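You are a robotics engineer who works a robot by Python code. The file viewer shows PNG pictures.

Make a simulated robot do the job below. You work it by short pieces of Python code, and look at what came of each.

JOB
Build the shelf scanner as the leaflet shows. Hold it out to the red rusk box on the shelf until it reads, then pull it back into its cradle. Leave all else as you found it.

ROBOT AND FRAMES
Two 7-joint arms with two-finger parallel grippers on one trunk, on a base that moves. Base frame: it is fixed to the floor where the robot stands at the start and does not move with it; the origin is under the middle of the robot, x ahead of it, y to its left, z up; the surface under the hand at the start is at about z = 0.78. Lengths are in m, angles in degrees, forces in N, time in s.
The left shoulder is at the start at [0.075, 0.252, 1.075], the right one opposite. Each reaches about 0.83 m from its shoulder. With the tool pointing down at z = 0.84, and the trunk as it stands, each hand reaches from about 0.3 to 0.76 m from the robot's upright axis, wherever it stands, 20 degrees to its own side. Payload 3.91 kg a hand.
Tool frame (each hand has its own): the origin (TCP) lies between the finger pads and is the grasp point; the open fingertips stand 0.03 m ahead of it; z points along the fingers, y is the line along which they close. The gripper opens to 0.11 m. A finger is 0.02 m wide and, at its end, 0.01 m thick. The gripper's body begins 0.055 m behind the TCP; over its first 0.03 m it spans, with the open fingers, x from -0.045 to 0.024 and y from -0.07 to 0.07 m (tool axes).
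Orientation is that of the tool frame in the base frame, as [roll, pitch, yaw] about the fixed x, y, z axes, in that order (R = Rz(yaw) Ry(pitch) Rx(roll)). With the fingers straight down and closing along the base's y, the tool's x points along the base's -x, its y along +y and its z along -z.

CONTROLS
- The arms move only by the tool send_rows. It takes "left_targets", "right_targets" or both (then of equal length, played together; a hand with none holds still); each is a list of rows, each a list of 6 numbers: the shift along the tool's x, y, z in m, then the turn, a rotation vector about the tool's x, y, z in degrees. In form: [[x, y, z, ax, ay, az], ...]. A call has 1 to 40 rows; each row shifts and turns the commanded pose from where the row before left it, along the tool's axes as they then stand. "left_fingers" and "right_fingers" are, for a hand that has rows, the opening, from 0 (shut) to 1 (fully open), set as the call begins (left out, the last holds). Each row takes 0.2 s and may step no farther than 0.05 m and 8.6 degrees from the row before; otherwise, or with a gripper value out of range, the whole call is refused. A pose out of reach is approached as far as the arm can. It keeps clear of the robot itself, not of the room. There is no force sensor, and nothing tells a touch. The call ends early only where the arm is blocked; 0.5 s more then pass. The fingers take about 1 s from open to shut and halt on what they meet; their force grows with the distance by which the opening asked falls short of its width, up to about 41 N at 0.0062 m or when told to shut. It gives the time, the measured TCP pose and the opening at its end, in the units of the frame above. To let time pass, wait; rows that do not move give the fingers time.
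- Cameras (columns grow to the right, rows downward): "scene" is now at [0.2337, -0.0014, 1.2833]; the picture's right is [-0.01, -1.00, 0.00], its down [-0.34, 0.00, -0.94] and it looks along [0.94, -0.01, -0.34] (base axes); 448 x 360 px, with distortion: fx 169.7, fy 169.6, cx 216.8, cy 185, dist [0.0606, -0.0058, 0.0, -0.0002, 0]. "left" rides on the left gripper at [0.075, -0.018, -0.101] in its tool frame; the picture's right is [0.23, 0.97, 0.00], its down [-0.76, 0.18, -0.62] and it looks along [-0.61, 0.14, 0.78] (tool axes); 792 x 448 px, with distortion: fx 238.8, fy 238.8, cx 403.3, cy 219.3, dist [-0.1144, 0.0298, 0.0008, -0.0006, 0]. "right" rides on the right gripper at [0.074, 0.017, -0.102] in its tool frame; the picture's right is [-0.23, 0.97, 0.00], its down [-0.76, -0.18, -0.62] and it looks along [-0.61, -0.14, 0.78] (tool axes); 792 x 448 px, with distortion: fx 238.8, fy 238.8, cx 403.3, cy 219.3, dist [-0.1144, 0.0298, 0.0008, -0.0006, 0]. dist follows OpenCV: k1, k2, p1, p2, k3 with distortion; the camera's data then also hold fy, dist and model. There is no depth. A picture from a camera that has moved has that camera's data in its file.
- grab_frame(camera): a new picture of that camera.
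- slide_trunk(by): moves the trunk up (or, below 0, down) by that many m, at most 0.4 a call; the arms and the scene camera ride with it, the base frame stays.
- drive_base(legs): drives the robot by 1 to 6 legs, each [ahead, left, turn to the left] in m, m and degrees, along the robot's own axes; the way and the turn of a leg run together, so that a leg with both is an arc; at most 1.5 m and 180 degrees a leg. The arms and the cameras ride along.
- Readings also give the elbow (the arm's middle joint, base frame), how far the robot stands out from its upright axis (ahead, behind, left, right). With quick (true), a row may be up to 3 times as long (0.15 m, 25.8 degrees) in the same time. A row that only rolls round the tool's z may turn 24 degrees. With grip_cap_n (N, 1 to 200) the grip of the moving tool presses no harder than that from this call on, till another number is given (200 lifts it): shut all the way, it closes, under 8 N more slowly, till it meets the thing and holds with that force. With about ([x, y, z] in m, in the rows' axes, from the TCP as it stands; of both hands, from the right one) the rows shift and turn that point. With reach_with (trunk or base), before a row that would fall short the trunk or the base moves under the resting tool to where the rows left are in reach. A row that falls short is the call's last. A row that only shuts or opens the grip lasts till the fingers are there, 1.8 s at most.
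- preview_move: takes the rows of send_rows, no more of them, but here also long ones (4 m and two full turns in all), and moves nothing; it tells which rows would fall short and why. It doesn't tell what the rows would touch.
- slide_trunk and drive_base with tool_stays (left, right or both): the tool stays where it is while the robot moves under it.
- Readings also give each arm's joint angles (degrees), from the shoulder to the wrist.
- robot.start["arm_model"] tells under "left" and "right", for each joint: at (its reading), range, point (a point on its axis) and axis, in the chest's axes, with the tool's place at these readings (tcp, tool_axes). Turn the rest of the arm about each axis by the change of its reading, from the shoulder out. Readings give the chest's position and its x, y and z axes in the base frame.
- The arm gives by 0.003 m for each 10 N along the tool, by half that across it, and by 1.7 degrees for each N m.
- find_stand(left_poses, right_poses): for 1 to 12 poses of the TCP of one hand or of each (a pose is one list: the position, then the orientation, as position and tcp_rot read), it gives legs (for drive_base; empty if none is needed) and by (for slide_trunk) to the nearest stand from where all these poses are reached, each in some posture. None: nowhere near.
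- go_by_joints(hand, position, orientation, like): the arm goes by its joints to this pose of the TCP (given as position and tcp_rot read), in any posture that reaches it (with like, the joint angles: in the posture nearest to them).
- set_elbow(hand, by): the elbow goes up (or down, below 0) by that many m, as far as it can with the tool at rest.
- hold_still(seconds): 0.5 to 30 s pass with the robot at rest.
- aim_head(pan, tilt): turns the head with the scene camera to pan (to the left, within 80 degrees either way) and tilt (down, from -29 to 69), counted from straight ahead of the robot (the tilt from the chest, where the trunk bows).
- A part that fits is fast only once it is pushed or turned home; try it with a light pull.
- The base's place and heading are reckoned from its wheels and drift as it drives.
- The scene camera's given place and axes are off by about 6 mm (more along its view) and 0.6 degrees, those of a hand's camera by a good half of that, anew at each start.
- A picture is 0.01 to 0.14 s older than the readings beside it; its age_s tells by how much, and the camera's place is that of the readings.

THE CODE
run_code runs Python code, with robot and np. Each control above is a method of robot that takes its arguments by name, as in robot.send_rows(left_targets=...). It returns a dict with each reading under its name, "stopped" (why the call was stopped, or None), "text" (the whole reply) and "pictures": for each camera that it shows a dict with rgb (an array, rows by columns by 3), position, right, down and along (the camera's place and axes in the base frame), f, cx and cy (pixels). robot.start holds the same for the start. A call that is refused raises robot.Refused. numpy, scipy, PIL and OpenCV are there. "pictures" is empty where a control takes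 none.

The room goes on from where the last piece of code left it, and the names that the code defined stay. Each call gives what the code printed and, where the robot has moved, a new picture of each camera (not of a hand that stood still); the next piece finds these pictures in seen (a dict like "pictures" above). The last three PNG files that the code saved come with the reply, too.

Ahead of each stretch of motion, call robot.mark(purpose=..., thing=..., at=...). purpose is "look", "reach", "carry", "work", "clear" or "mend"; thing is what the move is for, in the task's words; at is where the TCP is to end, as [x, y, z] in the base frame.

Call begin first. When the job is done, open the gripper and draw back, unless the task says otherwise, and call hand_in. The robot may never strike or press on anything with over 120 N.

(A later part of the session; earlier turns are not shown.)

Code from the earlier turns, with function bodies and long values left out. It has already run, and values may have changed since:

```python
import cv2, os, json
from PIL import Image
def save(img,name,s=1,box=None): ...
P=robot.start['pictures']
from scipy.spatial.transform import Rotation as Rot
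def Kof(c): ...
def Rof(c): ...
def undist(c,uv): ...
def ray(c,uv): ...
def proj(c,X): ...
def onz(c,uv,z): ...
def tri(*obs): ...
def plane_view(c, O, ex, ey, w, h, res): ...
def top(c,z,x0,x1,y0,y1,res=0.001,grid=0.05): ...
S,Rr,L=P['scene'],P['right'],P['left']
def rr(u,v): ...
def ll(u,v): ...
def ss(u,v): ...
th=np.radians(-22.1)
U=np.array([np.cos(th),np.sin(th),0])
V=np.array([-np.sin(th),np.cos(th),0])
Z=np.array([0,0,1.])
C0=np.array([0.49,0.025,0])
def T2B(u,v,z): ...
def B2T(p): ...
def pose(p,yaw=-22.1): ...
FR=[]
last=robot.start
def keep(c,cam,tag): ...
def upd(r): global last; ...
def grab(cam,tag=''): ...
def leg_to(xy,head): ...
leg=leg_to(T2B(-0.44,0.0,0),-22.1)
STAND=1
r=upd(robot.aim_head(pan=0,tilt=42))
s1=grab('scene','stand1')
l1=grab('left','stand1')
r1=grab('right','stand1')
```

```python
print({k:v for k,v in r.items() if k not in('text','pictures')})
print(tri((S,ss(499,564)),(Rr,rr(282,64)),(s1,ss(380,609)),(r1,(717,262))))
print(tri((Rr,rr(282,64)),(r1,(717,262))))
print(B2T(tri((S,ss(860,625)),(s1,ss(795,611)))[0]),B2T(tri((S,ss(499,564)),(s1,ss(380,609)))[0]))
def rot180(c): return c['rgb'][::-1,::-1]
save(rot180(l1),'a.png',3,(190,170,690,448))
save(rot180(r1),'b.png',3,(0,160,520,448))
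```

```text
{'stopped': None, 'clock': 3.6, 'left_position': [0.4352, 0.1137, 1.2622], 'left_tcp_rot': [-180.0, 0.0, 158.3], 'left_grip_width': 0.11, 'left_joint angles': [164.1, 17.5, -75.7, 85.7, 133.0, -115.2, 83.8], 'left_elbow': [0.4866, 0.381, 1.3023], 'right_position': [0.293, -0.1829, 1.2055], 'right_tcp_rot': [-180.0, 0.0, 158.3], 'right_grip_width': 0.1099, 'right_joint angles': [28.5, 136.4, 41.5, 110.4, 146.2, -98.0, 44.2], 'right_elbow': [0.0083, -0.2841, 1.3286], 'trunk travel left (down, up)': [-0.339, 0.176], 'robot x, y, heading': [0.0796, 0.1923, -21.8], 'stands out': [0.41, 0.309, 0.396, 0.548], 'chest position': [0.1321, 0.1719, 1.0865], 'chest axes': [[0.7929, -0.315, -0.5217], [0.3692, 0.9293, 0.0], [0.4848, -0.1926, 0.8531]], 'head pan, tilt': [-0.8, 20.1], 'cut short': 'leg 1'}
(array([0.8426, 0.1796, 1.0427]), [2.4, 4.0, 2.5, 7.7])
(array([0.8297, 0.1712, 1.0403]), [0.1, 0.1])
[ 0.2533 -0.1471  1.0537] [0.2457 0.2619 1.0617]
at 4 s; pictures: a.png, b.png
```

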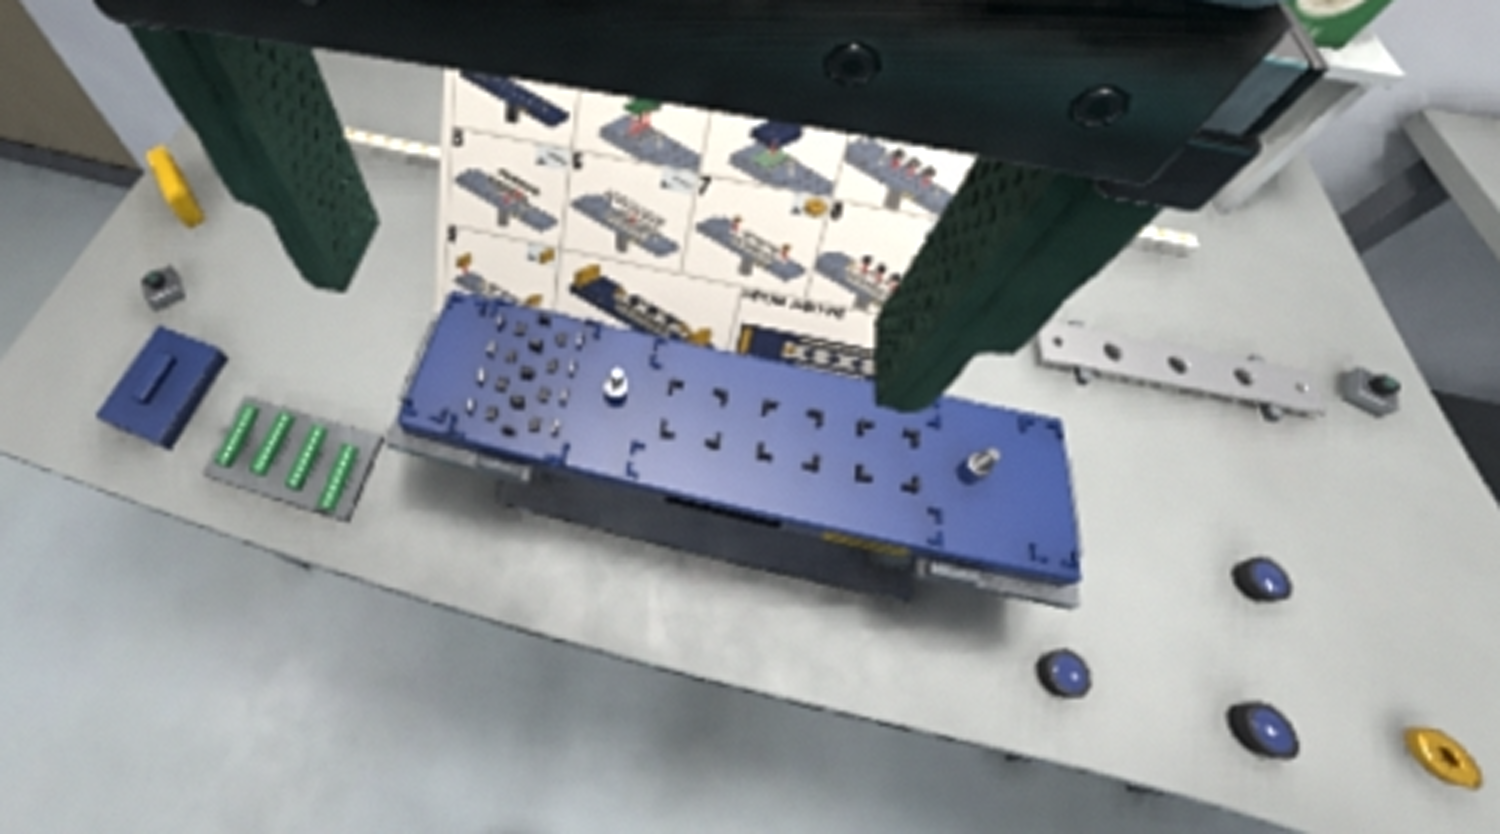

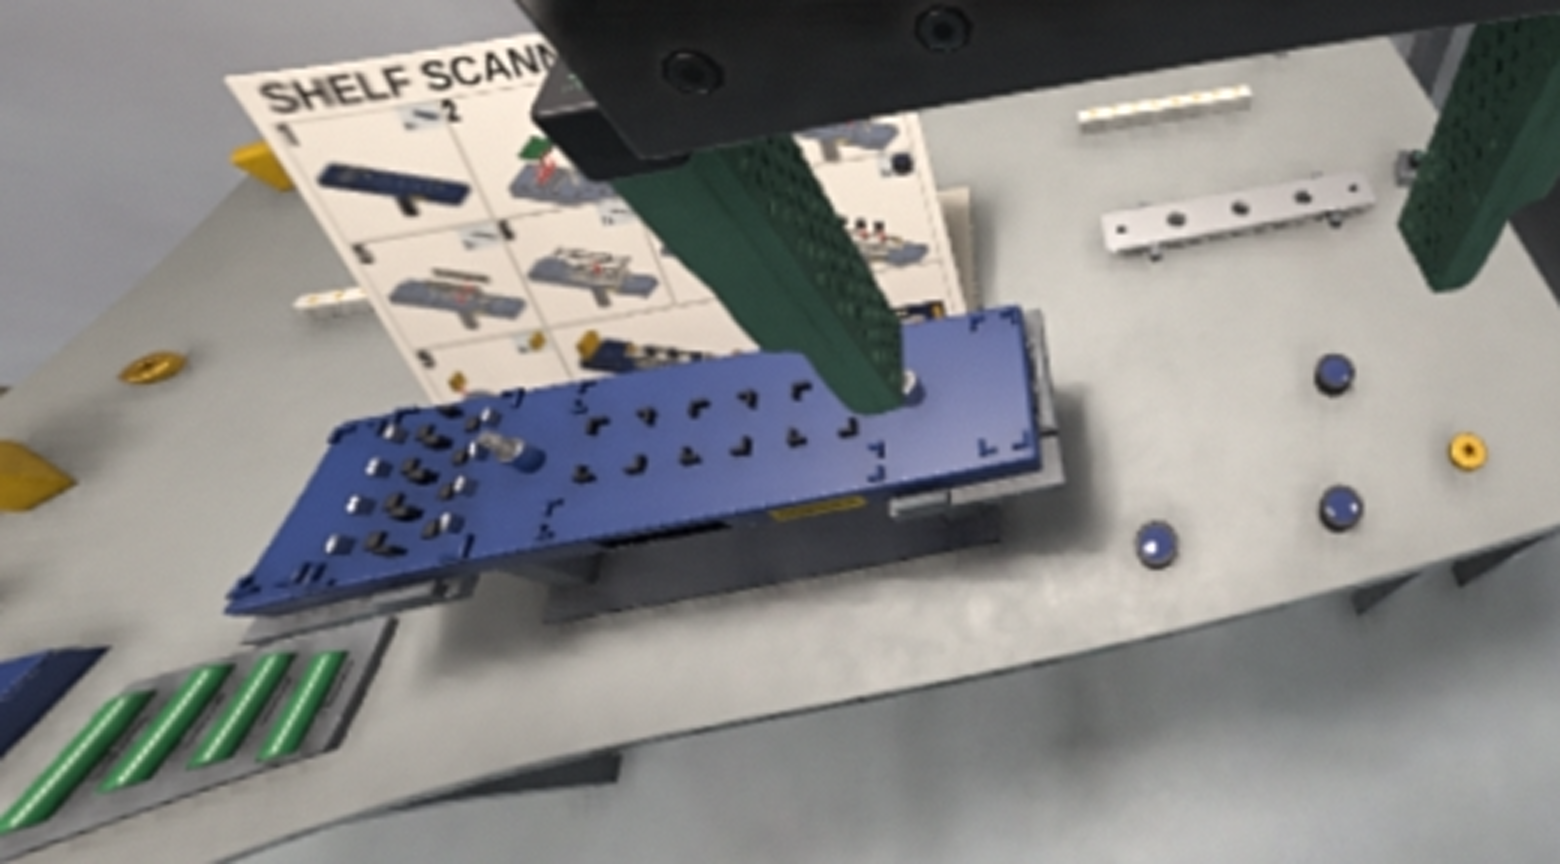

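```python
from scipy.spatial.transform import Slerp
def meas(hand):
    return np.array(last[hand+'_position']),Rot.from_euler('xyz',last[hand+'_tcp_rot'],degrees=True).as_matrix()
CMD={}
def sync(hand=None):
    for h in ([hand] if hand else ['left','right']): CMD[h]=meas(h)
sync()
def rz(a): return Rot.from_euler('z',a,degrees=True).as_matrix()
def ry(a): return Rot.from_euler('y',a,degrees=True).as_matrix()
def rx(a): return Rot.from_euler('x',a,degrees=True).as_matrix()
RD=np.diag([-1.,1,-1])
def RT(): return np.stack([U,V,Z],1)
def ori(yaw=0,pitch=0,roll=0):
    # in table axes: yaw about vertical, pitch>0 tips the fingers away (toward the hand's own ahead), roll>0 tips fingers to its left
    return RT()@rz(yaw)@ry(-pitch)@rx(roll)@RD
def dense(p0,R0,wps,blend):
    Ps=[np.array(p0)]+[np.array(w[0],float) for w in wps]
    Rs=[R0]
    for w in wps: Rs.append(Rs[-1] if w[1] is None else w[1])
    n=len(Ps)
    sl=Slerp(np.arange(n),Rot.from_matrix(Rs))
    Ls=[np.linalg.norm(Ps[i+1]-Ps[i]) for i in range(n-1)]
    def lin(t):
        i=min(int(t),n-2); return Ps[i]+(Ps[i+1]-Ps[i])*(t-i)
    ts=np.linspace(0,n-1,200*(n-1)+1)
    pp=np.array([lin(t) for t in ts])
    for i in range(1,n-1):
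        b=wps[i-1][2] if len(wps[i-1])>2 else blend
        b=min(b,Ls[i-1]*0.5,Ls[i]*0.5)
        if b<1e-4: continue
        ta=i-b/Ls[i-1];tb=i+b/Ls[i]
        A=lin(ta);B=lin(tb)
        for j,t in enumerate(ts):
            if ta<t<tb:
                s=0.5*(t-ta)/(i-ta) if t<i else 0.5+0.5*(t-i)/(tb-i)
                pp[j]=(1-s)**2*A+2*s*(1-s)*Ps[i]+s*s*B
    return ts,pp,sl
def plan(p0,R0,wps,v=0.045,w=8.0,blend=0.04,n=None,ease=True,wroll=18.):
    ts,pp,sl=dense(p0,R0,wps,blend)
    RR=sl(ts)
    dp=np.linalg.norm(np.diff(pp,axis=0),axis=1)
    rv=np.degrees((RR[:-1].inv()*RR[1:]).as_rotvec())
    c=np.maximum(dp/v,np.linalg.norm(rv,axis=1)/w)+1e-9
    s=np.concatenate([[0],np.cumsum(c)]);tot=s[-1]
    def prof(N):
        if not ease or N<3: return np.ones(N)
        x=np.ones(N); x[0]=0.5; x[-1]=0.35
        if N>=5: x[-2]=0.7
        return x
    N=1
    while prof(N).sum()<tot-1e-6: N+=1
    if n is not None: N=max(N,n)
    x=prof(N); sk=np.cumsum(x)/x.sum()*tot
    tk=np.clip(np.interp(sk,s,ts),0,ts[-1])
    pk=np.stack([np.interp(tk,ts,pp[:,i]) for i in range(3)],1); Rk=sl(tk).as_matrix()
    rows=[];p,R=np.array(p0),R0
    for q,Q in zip(pk,Rk):
        rows.append([float(a) for a in np.r_[R.T@(q-p),np.degrees(Rot.from_matrix(R.T@Q).as_rotvec())]]);p,R=q,Q
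    return rows,(p,R)
def status(hand):
    p,R=meas(hand);pc,Rc=CMD[hand]
    e=RT().T@(p-pc); er=RT().T@np.degrees(Rot.from_matrix(R@Rc.T).as_rotvec())
    print(hand,'T',B2T(p),'err mm',np.round(e*1000,1),'deg',np.round(er,2),'grip',last[hand+'_grip_width'],'q',last[hand+'_joint angles'],'elbow',np.round(B2T(last[hand+'_elbow']),2),'t',last['clock'])
def preview(hand,wps,**k):
    rows,_=plan(*CMD[hand],wps,**k)
    r=robot.preview_move(**{hand+'_targets':rows[:40]}); print(len(rows),'rows:',r['text']); return r
def move(hand,wps,fingers=None,cap=None,extra={},hold=0,**k):
    rows,end=plan(*CMD[hand],wps,**k)
    rows=rows+[[0.]*6]*hold
    while rows:
        a={hand+'_targets':rows[:40]};rows=rows[40:]
        if fingers is not None: a[hand+'_fingers']=float(fingers)
        if cap is not None: a['grip_cap_n']=cap
        r=upd(robot.send_rows(**a,**extra))
        odd={q:r[q] for q in r if q not in KNOWN}
        if odd: print('NOTE',odd)
        if r.get('stopped'): break
    CMD[hand]=end
    status(hand)
    if r.get('stopped'): sync(hand)
    return r
KNOWN=set(robot.start.keys())
def mark(purpose,thing,at): robot.mark(purpose=purpose,thing=thing,at=[float(x) for x in at])
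CAMT={'left':np.array([0.075,-0.018,-0.101]),'right':np.array([0.074,0.017,-0.102])}
RA=ori(0,42); pA=T2B(0.02,0.06,1.085)-RA@CAMT['left']
print(B2T(pA),B2T(pA+RA@[0,0,0.03]),B2T(meas('left')[0]))
preview('left',[(pA,RA)])
```

```text
[0.1433 0.078  1.0601] [0.1634 0.078  1.0378] [-0.0841  0.0616  1.2622]
9 rows: every row is in reach
at 4 s; pictures: scene
```

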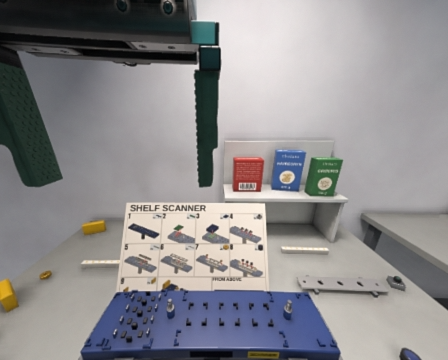

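```python
mark('look','leaflet',pA)
r=move('left',[(pA,RA)])
lA=grab('left','leafA')
def leafview(c,res=0.0003,v0=0.28,w=0.45,h=0.34,off=0.0):
    dn=-(0.467*U+0.884*Z)
    O=T2B(0.25,v0,1.045)-dn*0.02+off*(-0.884*U+0.467*Z)
    return plane_view(c,O,-V,dn,w,h,res)
Image.fromarray(leafview(lA)).save('a.png')
```

```text
NOTE {"left joints allow a turn about the tool's z of": [250.0, -120.0]}
left T [0.1419 0.0801 1.0591] err mm [-1.4  2.1 -1. ] deg [0.07 0.   0.17] grip 0.11 q [144.3, 25.6, -96.4, 103.8, 69.6, -80.2, 80.7] elbow [-0.08  0.37  1.2 ] t 5.9
at 6 s; pictures: scene, left, a.png
```

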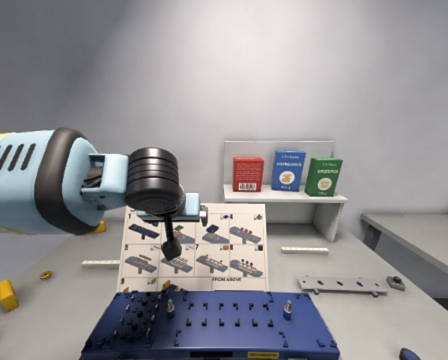

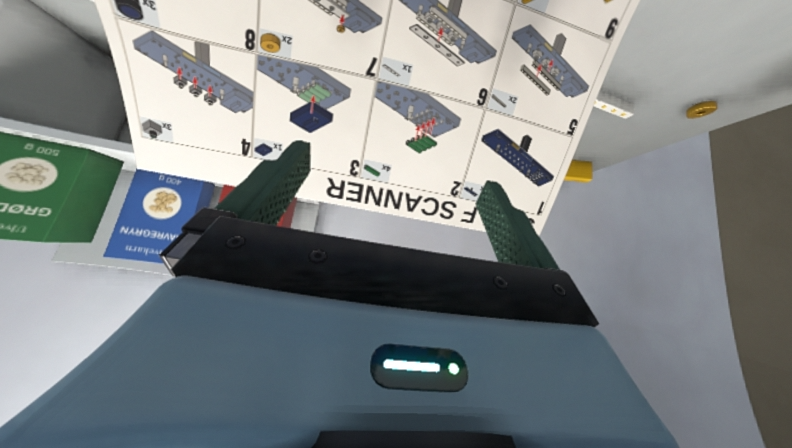

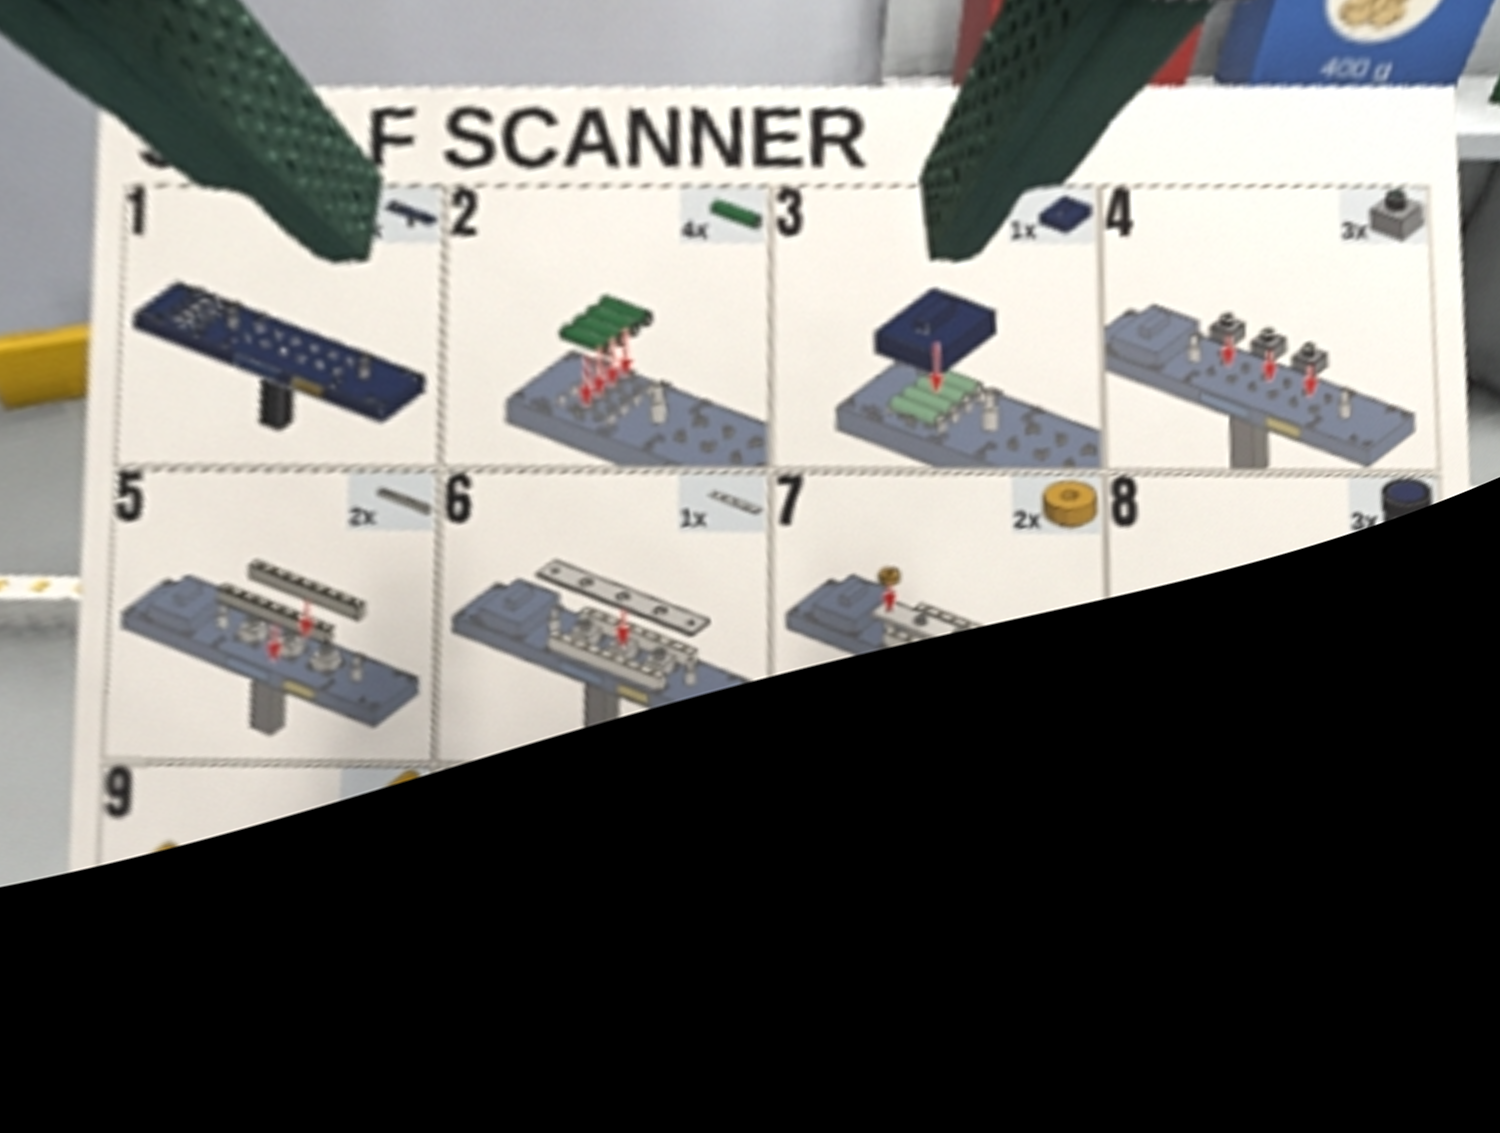

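```python
RB=ori(-13,10); pB=T2B(0.035,0.06,1.08)-RB@CAMT['left']
print(B2T(pB),B2T(pB+RB@[0,0.06,0.03]),B2T(pB+RB@[0,-0.06,0.03]))
mark('look','leaflet, lower rows',pB)
r=move('left',[(pB,RB)])
r=upd(robot.aim_head(pan=0,tilt=42)); print(r['head pan, tilt'],r.get('cut short'))
lB=grab('left','leafB'); s2=grab('scene','tilt42')
Image.fromarray(leafview(lB)).save('a.png')
save(s2,'b.png',3)
```

```text
[0.1281 0.057  0.9936] [0.1467 0.1143 0.964 ] [ 0.1197 -0.0027  0.964 ]
NOTE {"left joints allow a turn about the tool's z of": [220.0, -120.0]}
left T [0.1273 0.0567 0.9924] err mm [-0.8 -0.3 -1.2] deg [-0.24 -0.15 -0.04] grip 0.11 q [136.2, 18.5, -93.2, 84.8, 95.9, -86.5, 52.8] elbow [-0.06  0.33  1.16] t 7.5
[0.0, 42.0] None
at 9 s; pictures: scene, left, a.png, b.png
```

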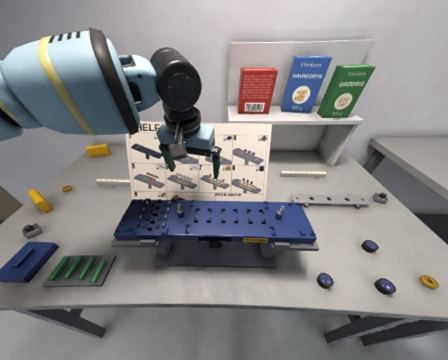

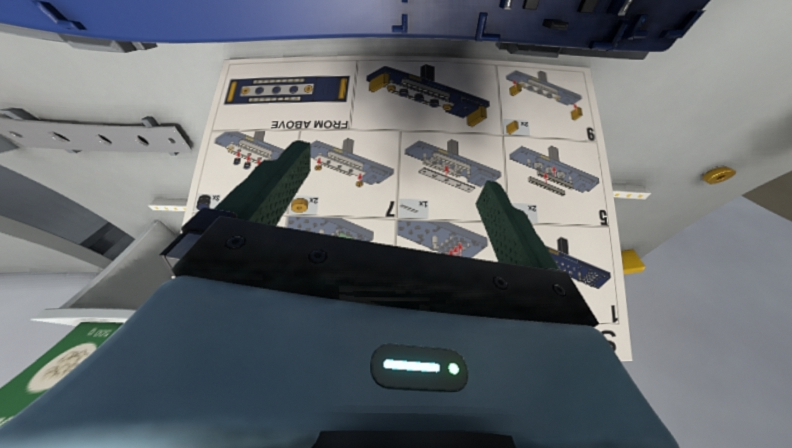

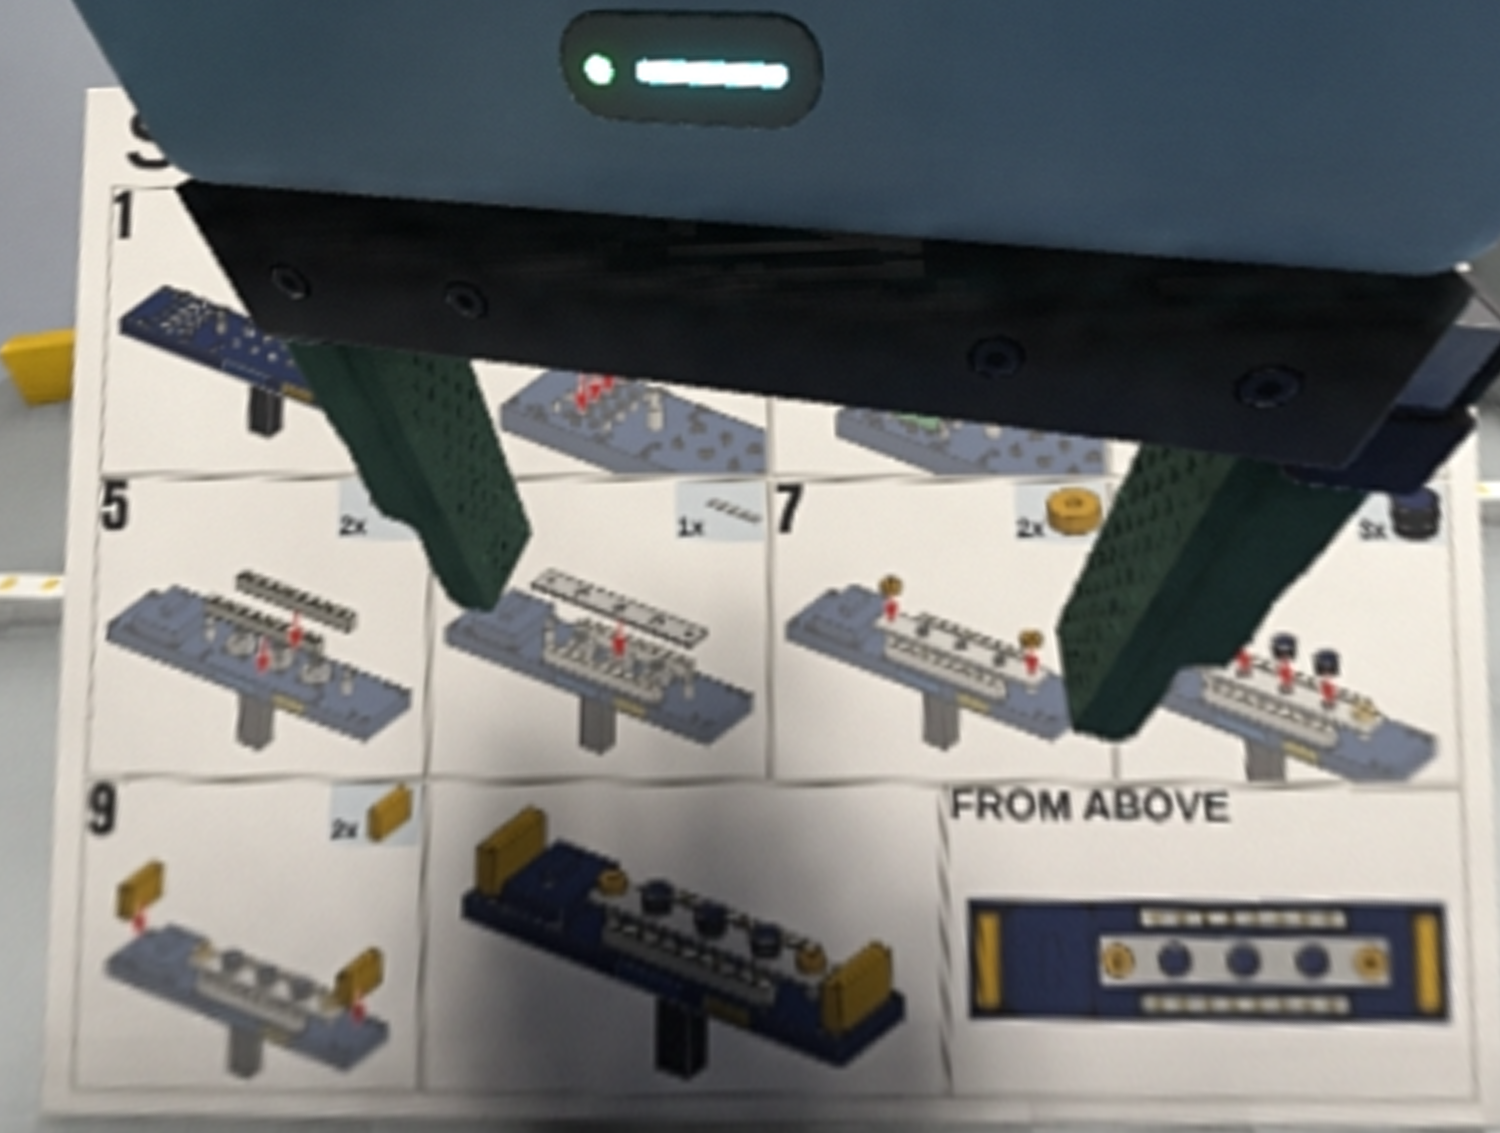

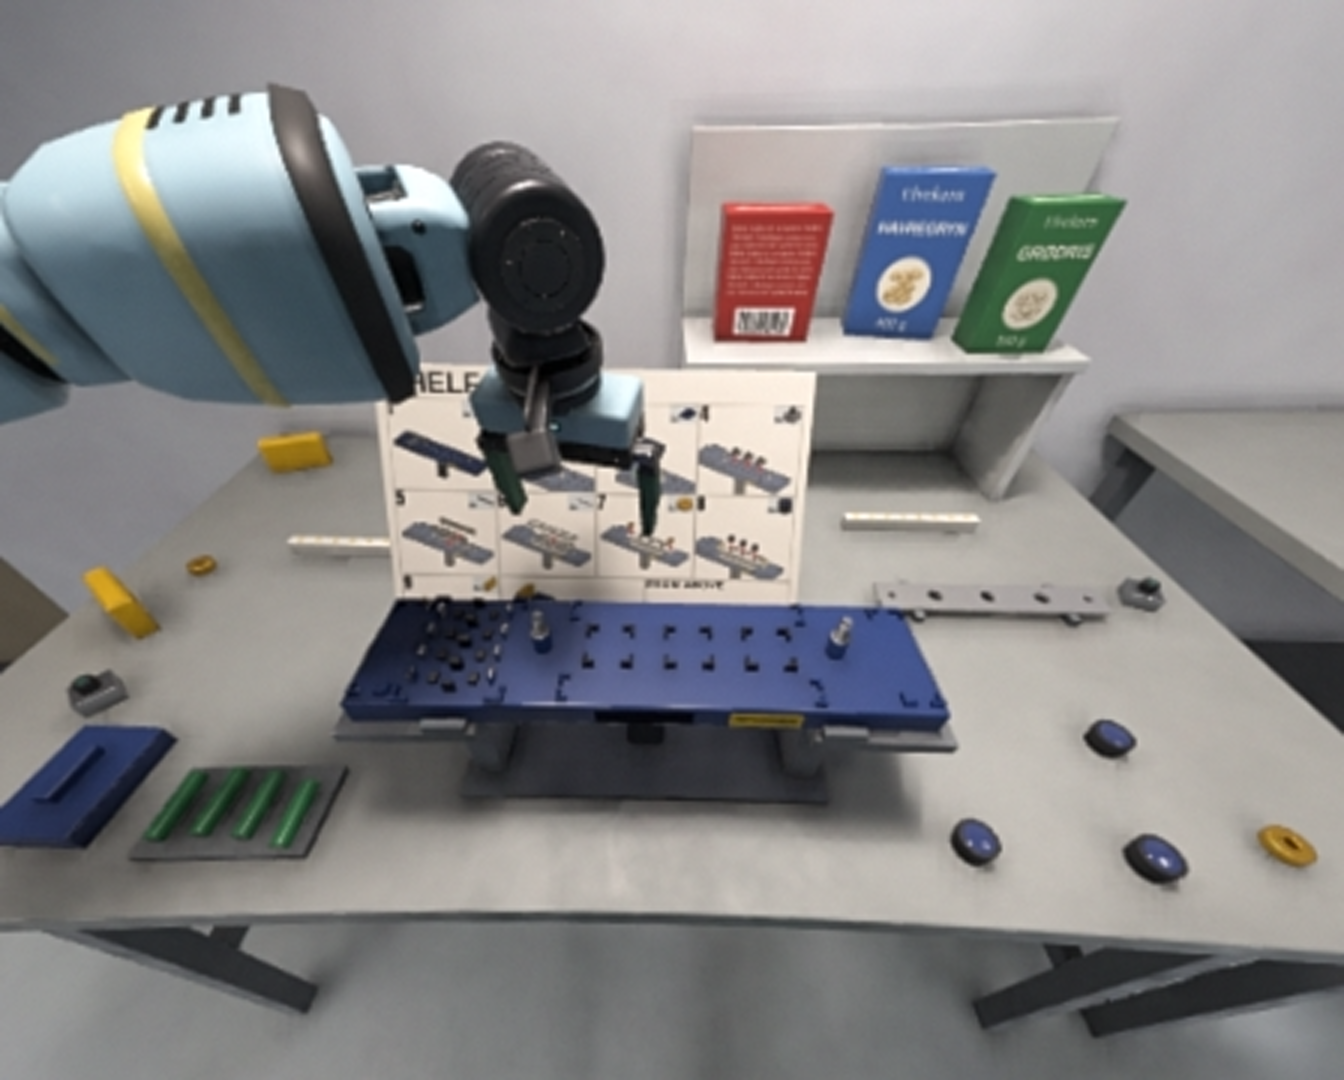

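```python
CAL={'left':np.zeros(6),'right':np.zeros(6),'scene':np.zeros(6)}   # camera-frame corrections: t(m), rotvec(rad)
STC={0:np.zeros(3),1:np.zeros(3)}   # stand corrections about robot's axis: dx,dy,dyaw
STP={0:np.array([0.0032,0.0012,0]),1:np.array([0.0796,0.1923,0])}
def cc(c,cal=None,stc=None):
    cal=CAL[c['cam']] if cal is None else cal
    stc=STC[c['stand']] if stc is None else stc
    R=Rof(c); p=c['position']+R@cal[:3]; R=R@Rot.from_rotvec(cal[3:]).as_matrix()
    Q=rz(np.degrees(stc[2])); o=STP[c['stand']]
    p=o+Q@(p-o)+[stc[0],stc[1],0]; R=Q@R
    d=dict(c); d['position']=p; d['right'],d['down'],d['along']=R.T
    return d
def gray(im): return cv2.cvtColor(im,cv2.COLOR_RGB2GRAY).astype(np.float32)
def patch(c,X,ex,ey,half,res):
    n=int(round(half/res)); g=np.arange(-n,n+1)*res
    u,v=np.meshgrid(g,g); Q=X+u[...,None]*ex+v[...,None]*ey
    m=proj(c,Q); H,W=c['rgb'].shape[:2]
    ok=np.isfinite(m).all() and m[...,0].min()>0 and m[...,1].min()>0 and m[...,0].max()<W-1 and m[...,1].max()<H-1
    m=np.nan_to_num(m,nan=-10).astype(np.float32)
    return cv2.remap(c['rgb'],m[...,0],m[...,1],cv2.INTER_CUBIC,borderMode=cv2.BORDER_REPLICATE),ok
def foot(c,X,ex,ey):
    J=np.stack([proj(c,X+ex*1e-3)-proj(c,X),proj(c,X+ey*1e-3)-proj(c,X)],1)/1e-3
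    if not np.isfinite(J).all(): return 1.
    return 1/np.sqrt(abs(np.linalg.det(J)))
def match(ca,cb,X,ex,ey,half=0.018,search=0.012,res=0.0005):
    A,oka=patch(ca,X,ex,ey,half,res); B,_=patch(cb,X,ex,ey,half+search,res)
    if not oka: return None,0
    fa,fb=foot(ca,X,ex,ey),foot(cb,X,ex,ey)
    A=A.astype(np.float32);B=B.astype(np.float32)
    if fb>fa*1.05: A=cv2.GaussianBlur(A,(0,0),0.6*np.sqrt(fb*fb-fa*fa)/res)
    elif fa>fb*1.05: B=cv2.GaussianBlur(B,(0,0),0.6*np.sqrt(fa*fa-fb*fb)/res)
    M=cv2.matchTemplate(B,A,cv2.TM_CCOEFF_NORMED)
    i,j=np.unravel_index(M.argmax(),M.shape)
    if i in(0,M.shape[0]-1) or j in(0,M.shape[1]-1): return None,0
    di=0.5*(M[i-1,j]-M[i+1,j])/(M[i-1,j]-2*M[i,j]+M[i+1,j]); dj=0.5*(M[i,j-1]-M[i,j+1])/(M[i,j-1]-2*M[i,j]+M[i,j+1])
    n=(M.shape[0]-1)/2
    Y=X+ex*(j+dj-n)*res+ey*(i+di-n)*res
    if not patch(cb,Y,ex,ey,half*0.8,half*0.4)[1]: return None,0
    return proj(cb,Y),float(M[i,j])
LP=[T2B(0.25,0.28,1.045),-V.copy(),-(0.467*U+0.884*Z)]
def leaf_tracks(frames,search=0.015,thr=0.85):
    O,ex,ey=LP; tr=[]
    pts=[(a,b) for a in np.arange(0.05,0.43,0.028) for b in np.arange(0.02,0.29,0.028)]
    for a,b in pts:
        X=O+a*ex+b*ey; best=None
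        for ref in (lA,lB):
            ca=cc(ref); A,ok=patch(ca,X,ex,ey,0.018,0.0005)
            if not ok: continue
            g=cv2.GaussianBlur(gray(A),(0,0),2); gy,gx=np.gradient(g)
            ev=np.linalg.eigvalsh([[np.mean(gx*gx),np.mean(gx*gy)],[np.mean(gx*gy),np.mean(gy*gy)]])
            if ev[0]<2.0 or np.median(g)<110 or (g<70).mean()>0.3: continue
            ob={ref['id']:proj(ca,X)}
            for f in frames:
                if f is ref: continue
                uv,sc=match(ca,cc(f),X,ex,ey,search=search)
                if sc>thr: ob[f['id']]=uv
            if best is None or len(ob)>len(best): best=ob
        if best and len(best)>1: tr.append({'X':X,'obs':best,'plane':'leaf'})
    return tr
TR=leaf_tracks([FR[i] for i in range(len(FR))],search=0.025,thr=0.85)
from collections import Counter
print(len(TR),Counter(i for t in TR for i in t['obs']),[(f['id'],f['cam'],f['tag']) for f in FR])
```

```text
89 Counter({3: 77, 0: 76, 6: 58, 4: 53, 8: 52, 7: 50, 5: 41, 2: 37, 1: 18}) [(0, 'scene', 'start'), (1, 'right', 'start'), (2, 'left', 'start'), (3, 'scene', 'stand1'), (4, 'left', 'stand1'), (5, 'right', 'stand1'), (6, 'left', 'leafA'), (7, 'left', 'leafB'), (8, 'scene', 'tilt42')]
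at 9 s; pictures: none, as the robot has not moved
```

```python
from scipy.sparse import lil_matrix
FRC={}
def cc(c,cal=None,stc=None,frc=None):
    cal=CAL[c['cam']] if cal is None else cal
    stc=STC[c['stand']] if stc is None else stc
    frc=FRC.get(c['id'],np.zeros(6)) if frc is None else frc
    R=Rof(c); p=c['position']+R@cal[:3]; R=R@Rot.from_rotvec(cal[3:]).as_matrix()
    p=p+frc[:3]; R=Rot.from_rotvec(frc[3:]).as_matrix()@R
    Q=rz(np.degrees(stc[2])); o=STP[c['stand']]
    p=o+Q@(p-o)+[stc[0],stc[1],0]; R=Q@R
    d=dict(c); d['position']=p; d['right'],d['down'],d['along']=R.T
    return d
CAMS=['left','right','scene']
def BA(tracks,extra=None,sig_fr=(0.0004,0.001),fix=1,verbose=True,iters=12,sig_px=0.4):
    fids=sorted({i for t in tracks for i in t['obs']}); stands=[s for s in sorted(STC) if s!=fix]
    nc=18+3*len(stands)+6*len(fids); npt=len(tracks)
    x=np.r_[np.concatenate([CAL[k] for k in CAMS]),np.concatenate([STC[s] for s in stands]) if stands else [],np.concatenate([FRC.get(i,np.zeros(6)) for i in fids])]
    X=np.array([t['X'] for t in tracks],float)
    sig=np.r_[[.004]*3,[.007]*3,[.004]*3,[.007]*3,[.007,.007,.012],[.012]*3,np.tile([.01,.01,.02],len(stands)),np.concatenate([[sig_fr[0]]*3+[sig_fr[1]]*3 for i in fids])]
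    byf={i:([k for k,t in enumerate(tracks) if i in t['obs']]) for i in fids}
    uvf={i:np.array([tracks[k]['obs'][i] for k in byf[i]],float) for i in fids}
    sgf={i:np.array([tracks[k].get('sig',sig_px) for k in byf[i]]) for i in fids}
    def idx(i):
        f=FR[i]; a=list(6*CAMS.index(f['cam'])+np.arange(6))
        s=list(18+3*stands.index(f['stand'])+np.arange(3)) if f['stand']!=fix else []
        return a,s,list(18+3*len(stands)+6*fids.index(i)+np.arange(6))
    def cam(i,x):
        a,s,b=idx(i); return cc(FR[i],x[a],x[s] if s else np.zeros(3),x[b])
    for it in range(iters):
        N=nc+3*npt; H=np.zeros((N,N)); g=np.zeros(N); errs={}
        for i in fids:
            ks=np.array(byf[i]); c=cam(i,x); pr=proj(c,X[ks]); e=np.nan_to_num(pr-uvf[i],nan=0); errs[i]=np.linalg.norm(e,axis=1)
            w=1/sgf[i]**2/(1+(errs[i]/(sgf[i]*(2 if it>3 else 10)))**2)
            cols=sum(idx(i),[]); Jc=[]
            for j in cols:
                y=x.copy(); y[j]+=1e-6; Jc.append((proj(cam(i,y),X[ks])-pr)/1e-6)
            Jc=np.nan_to_num(np.stack(Jc,2)); Jp=np.nan_to_num(np.stack([(proj(c,X[ks]+np.eye(3)[a]*1e-6)-pr)/1e-6 for a in range(3)],2))
            for m,k in enumerate(ks):
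                J=np.c_[Jc[m],Jp[m]]; cl=np.r_[cols,nc+3*k+np.arange(3)].astype(int)
                H[np.ix_(cl,cl)]+=w[m]*J.T@J; g[cl]+=w[m]*J.T@e[m]
        H[np.arange(nc),np.arange(nc)]+=1/sig**2; g[:nc]+=x/sig**2
        H[np.arange(nc,N),np.arange(nc,N)]+=1e2
        # points that share a plane z or the leaflet's plane
        groups={}
        for k,t in enumerate(tracks):
            if t.get('plane'): groups.setdefault(t['plane'],[]).append(k)
        for name,ks in groups.items():
            if len(ks)<2: continue
            Y=X[ks]; m=Y.mean(0)
            if name=='leaf':
                vt=np.linalg.svd(Y-m)[2]; n=vt[2]; Bm=np.c_[np.ones(len(ks)),(Y-m)@vt[0],(Y-m)@vt[1]]
            else: n=Z; Bm=np.ones((len(ks),1))
            Pm=(np.eye(len(ks))-Bm@np.linalg.pinv(Bm))/0.0003**2
            cl=(nc+3*np.array(ks)[:,None]+np.arange(3)).ravel()
            H[np.ix_(cl,cl)]+=np.kron(Pm,np.outer(n,n)); g[cl]+=np.kron(Pm@((Y-m)@n),n)
        if extra:
            e0=extra(x[:18]); J=np.stack([(extra(x[:18]+np.eye(18)[j]*1e-6)-e0)/1e-6 for j in range(18)],1)
            H[:18,:18]+=J.T@J; g[:18]+=J.T@e0
        d=-np.linalg.solve(H,g); x+=d[:nc]; X+=d[nc:].reshape(-1,3)
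        if it>5 and np.abs(d).max()<2e-6: break
    sd=np.sqrt(np.diag(np.linalg.inv(H)))
    for j,k in enumerate(CAMS):
        CAL[k]=x[6*j:6*j+6].copy()
        if verbose: print(k,'t mm',np.round(CAL[k][:3]*1e3,1),'+-',np.round(sd[6*j:6*j+3]*1e3,1),'r deg',np.round(np.degrees(CAL[k][3:]),2),'+-',np.round(np.degrees(sd[6*j+3:6*j+6]),2))
    for j,s in enumerate(stands):
        STC[s]=x[18+3*j:21+3*j].copy()
        if verbose: print('stand',s,np.round(STC[s][:2]*1e3,1),round(np.degrees(STC[s][2]),2),'+-',np.round(sd[18+3*j:20+3*j]*1e3,1))
    for i in fids: FRC[i]=x[idx(i)[2]].copy()
    for k,t in enumerate(tracks): t['X']=X[k]; t['sd']=sd[nc+3*k:nc+3*k+3]
    if verbose: print({i:(len(errs[i]),round(float(np.median(errs[i])),2)) for i in fids})
BA(TR)
def refit_leaf():
    Y=np.array([t['X'] for t in TR]); m=Y.mean(0); n=np.linalg.svd(Y-m)[2][2]; n*=np.sign(n[2])
    ex=np.cross(Z,n); ex/=np.linalg.norm(ex); ey=np.cross(ex,n)
    LP[0]=LP[0]-n*((LP[0]-m)@n); LP[1]=ex; LP[2]=ey; print('leaf',B2T(LP[0]),RT().T@ex,RT().T@ey)
refit_leaf()
TR=leaf_tracks(FR,search=0.005,thr=0.85); BA(TR); refit_leaf()
```

```text
left t mm [ 0.3  6.9 -2.1] +- [2.4 1.  1. ] r deg [-0.43  0.17  0.05] +- [0.12 0.08 0.12]
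right t mm [2.3 1.2 0.4] +- [2.3 1.9 1.9] r deg [-0.07  0.15  0.13] +- [0.17 0.18 0.14]
scene t mm [ 8.6  6.3 -0.6] +- [2.7 1.7 1.2] r deg [-0.27  0.22 -0.49] +- [0.19 0.17 0.13]
stand 0 [-1.4 -0. ] -0.01 +- [1.  1.4]
{0: (76, 0.09), 1: (18, 0.14), 2: (37, 0.13), 3: (77, 0.09), 4: (53, 0.13), 5: (41, 0.13), 6: (58, 0.09), 7: (50, 0.16), 8: (52, 0.1)}
leaf [0.2523 0.28   1.0437] [-0.0055 -1.      0.    ] [-0.4965  0.0027 -0.868 ]
left t mm [ 1.2  6.7 -2. ] +- [2.5 1.  1. ] r deg [-0.47  0.16  0.04] +- [0.12 0.08 0.12]
right t mm [2.3 1.3 1.1] +- [2.3 2.  2. ] r deg [-0.06  0.24  0.1 ] +- [0.18 0.18 0.14]
scene t mm [ 8.6  6.1 -0.6] +- [2.7 1.7 1.2] r deg [-0.3   0.14 -0.49] +- [0.19 0.17 0.13]
stand 0 [-1.2  0.6] -0.08 +- [1.  1.5]
{0: (74, 0.07), 1: (19, 0.19), 2: (31, 0.11), 3: (74, 0.08), 4: (55, 0.12), 5: (39, 0.1), 6: (58, 0.06), 7: (47, 0.11), 8: (46, 0.08)}
leaf [0.2523 0.28   1.0437] [-0.0042 -1.      0.    ] [-0.497   0.0021 -0.8677]
at 9 s; pictures: none, as the robot has not moved
```

```python
def ttop(c,z,u0,u1,v0,v1,res=0.0005,grid=0.02,raw=False):
    c=c if raw else cc(c)
    im=plane_view(c,T2B(u1,v1,z),-V,-U,v1-v0,u1-u0,res).copy()
    if grid:
        dec=2 if grid>=0.01 else 3
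        for x in np.arange(np.ceil(u0/grid)*grid,u1,grid):
            r=int(round((u1-x)/res)); cv2.line(im,(0,r),(8,r),(255,0,0),1); cv2.putText(im,'%.*f'%(dec,x),(10,r+4),0,0.4,(255,0,0),1)
            for y in np.arange(np.ceil(v0/grid)*grid,v1,grid):
                cv2.drawMarker(im,(int(round((v1-y)/res)),r),(255,0,0),cv2.MARKER_CROSS,3,1)
        for y in np.arange(np.ceil(v0/grid)*grid,v1,grid):
            q=int(round((v1-y)/res)); cv2.line(im,(q,0),(q,8),(255,0,0),1); cv2.putText(im,'%.*f'%(dec,y),(q-15,20),0,0.4,(255,0,0),1)
    return im
def sweep(frames,u,v,zs,half=0.015,res=0.0005,blur=2):
    out=[]
    for z in zs:
        A=[cv2.GaussianBlur(gray(patch(cc(f),T2B(u,v,z),-V,-U,half,res)[0]),(0,0),blur).ravel() for f in frames]
        Cm=np.corrcoef(A); out.append((Cm.sum()-len(A))/(len(A)*(len(A)-1)))
    k=int(np.argmax(out)); return round(zs[k],4),round(out[k],3)
for v in (0.02,-0.02,-0.06): print(sweep([FR[i] for i in (0,2,3,4,5,8)],0.0,v,np.arange(0.9,0.96,0.001),half=0.025))
print('tray',sweep([FR[i] for i in (0,4,8)],-0.05,0.33,np.arange(0.76,0.82,0.001),half=0.04))
print('nut',sweep([FR[i] for i in (1,4,5,8)],-0.052,-0.512,np.arange(0.76,0.82,0.001),half=0.03))
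Image.fromarray(np.vstack([ttop(FR[i],0.93,-0.09,0.09,-0.28,0.28,res=0.0004) for i in (4,8)])).save('a.png')
Image.fromarray(np.vstack([ttop(FR[i],0.78,-0.15,0.6,-0.7,0.7,res=0.001,grid=0.05) for i in (8,3)])).save('b.png')
```

```text
(np.float64(0.932), np.float64(0.931))
(np.float64(0.933), np.float64(0.905))
(np.float64(0.933), np.float64(0.926))
tray (np.float64(0.8), np.float64(0.829))
nut (np.float64(0.792), np.float64(0.618))
at 9 s; pictures: a.png, b.png
```

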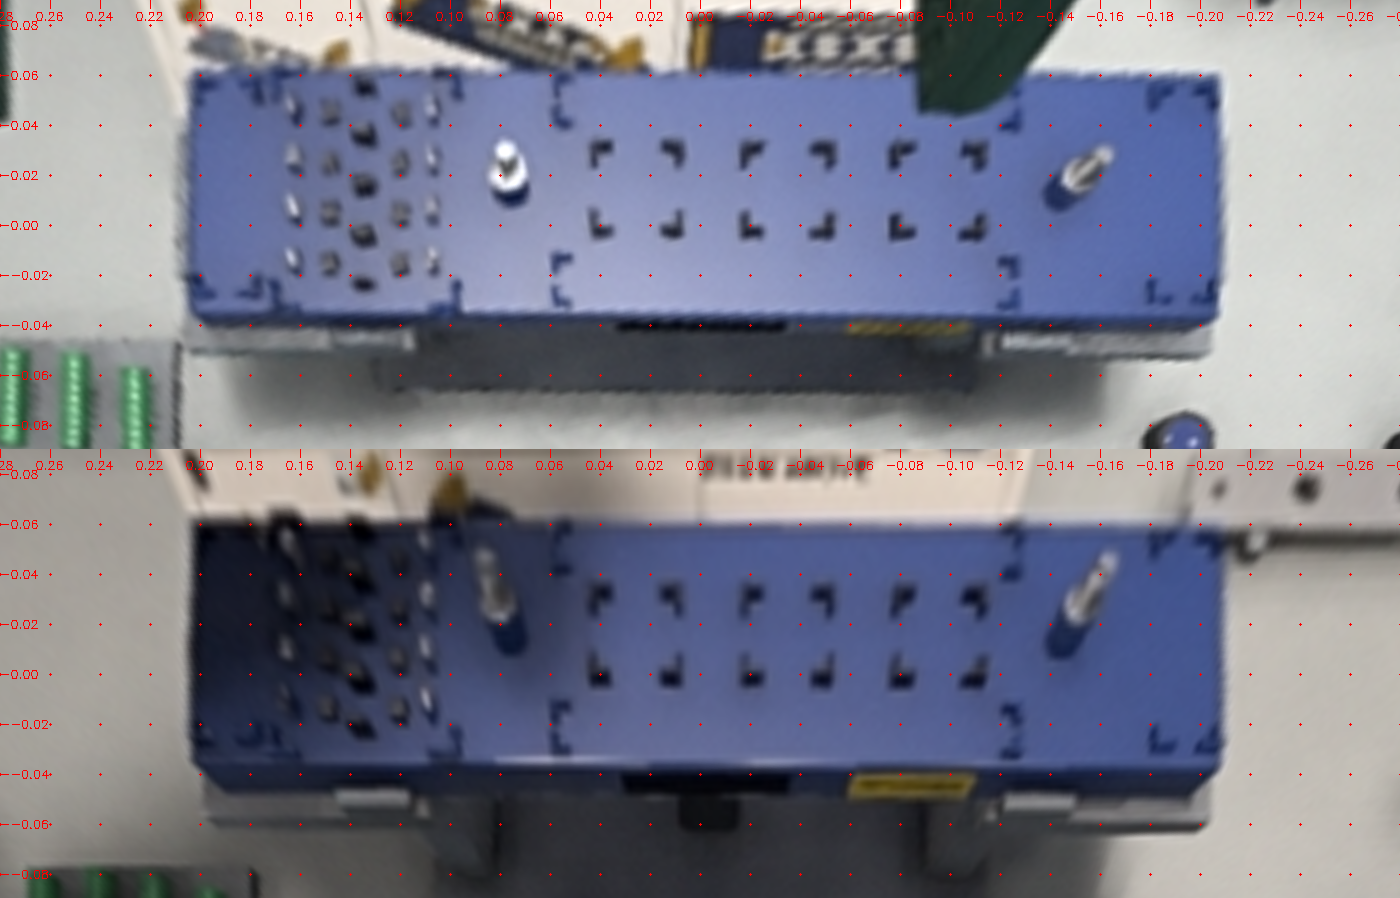

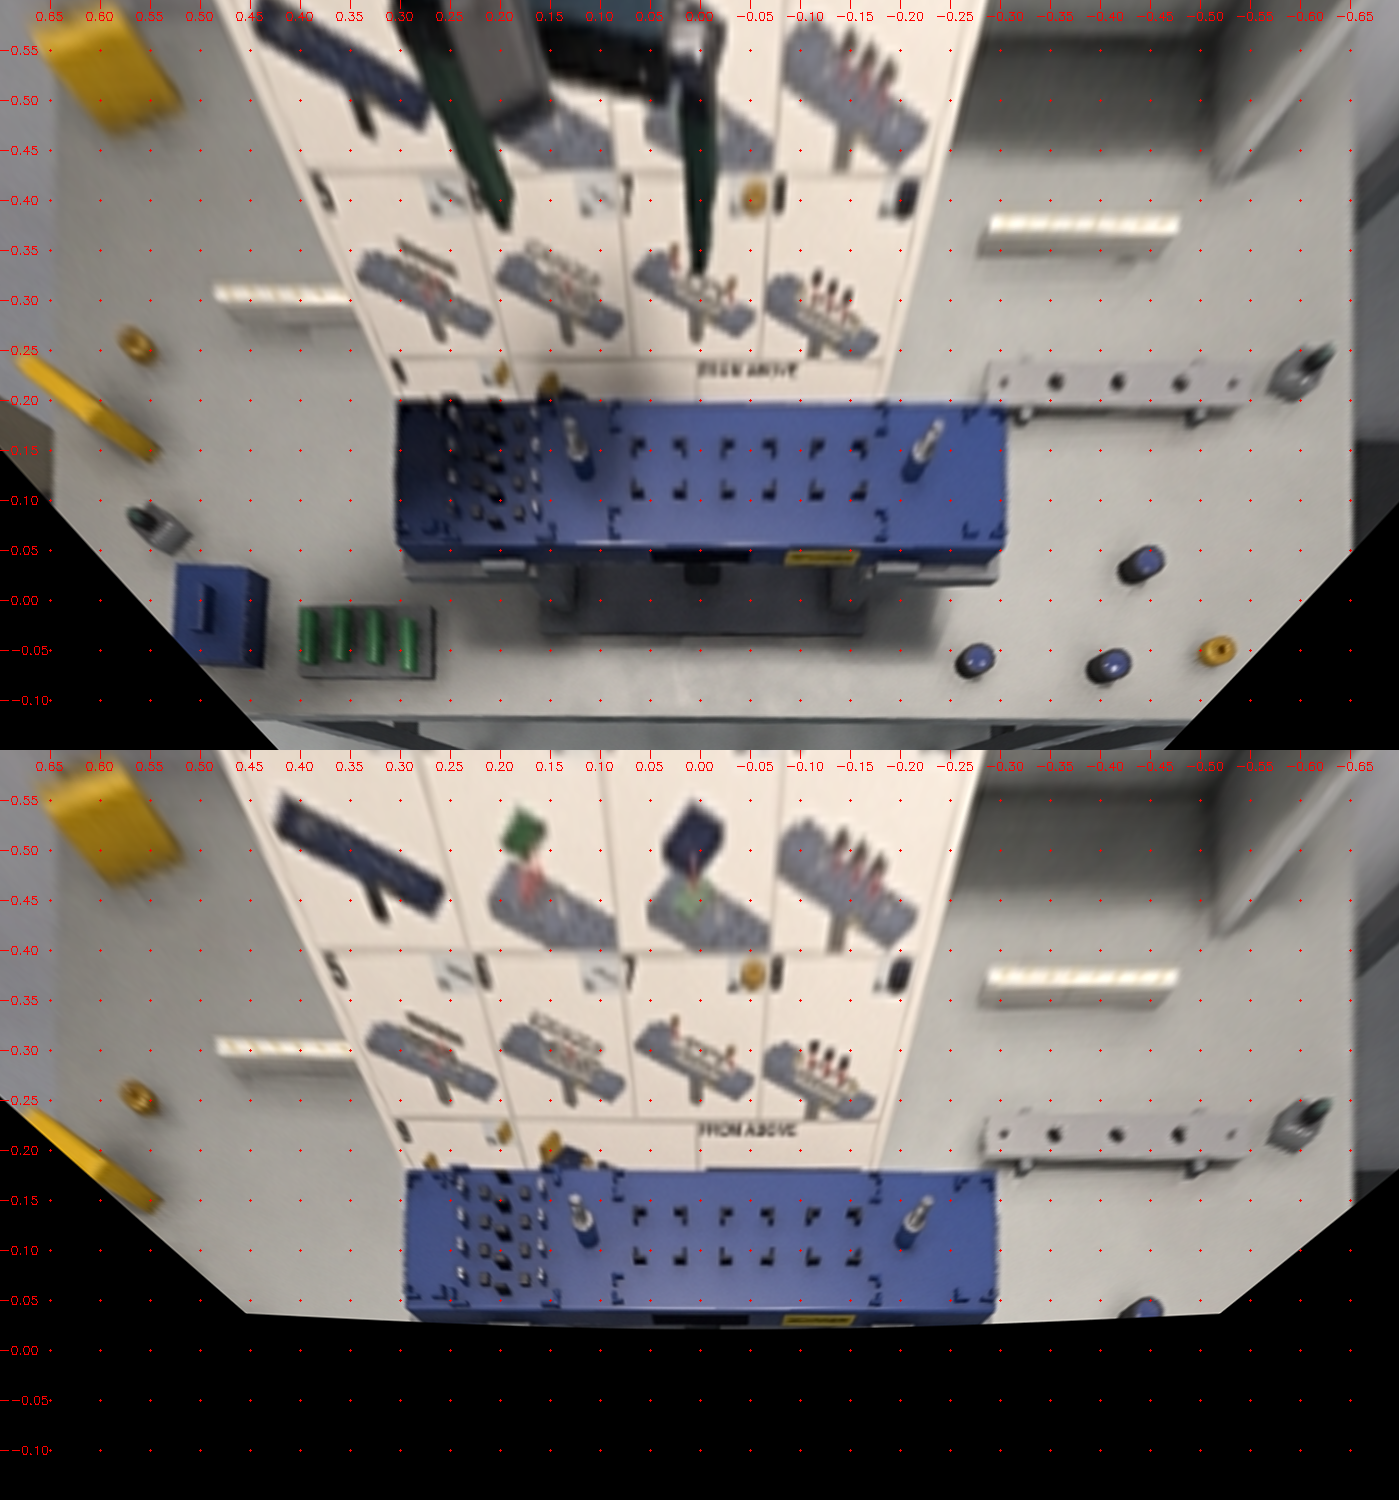

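```python
def leafz(c,a,b,w,h,res=0.00012):
    O,ex,ey=LP; return plane_view(cc(c),O+a*ex+b*ey,ex,ey,w,h,res)
Image.fromarray(leafz(lA,0.13,0.03,0.2,0.095,0.00014)).save('a.png')
Image.fromarray(leafz(lB,0.12,0.21,0.33,0.1,0.00022)).save('b.png')
```

```text
at 9 s; pictures: a.png, b.png
```

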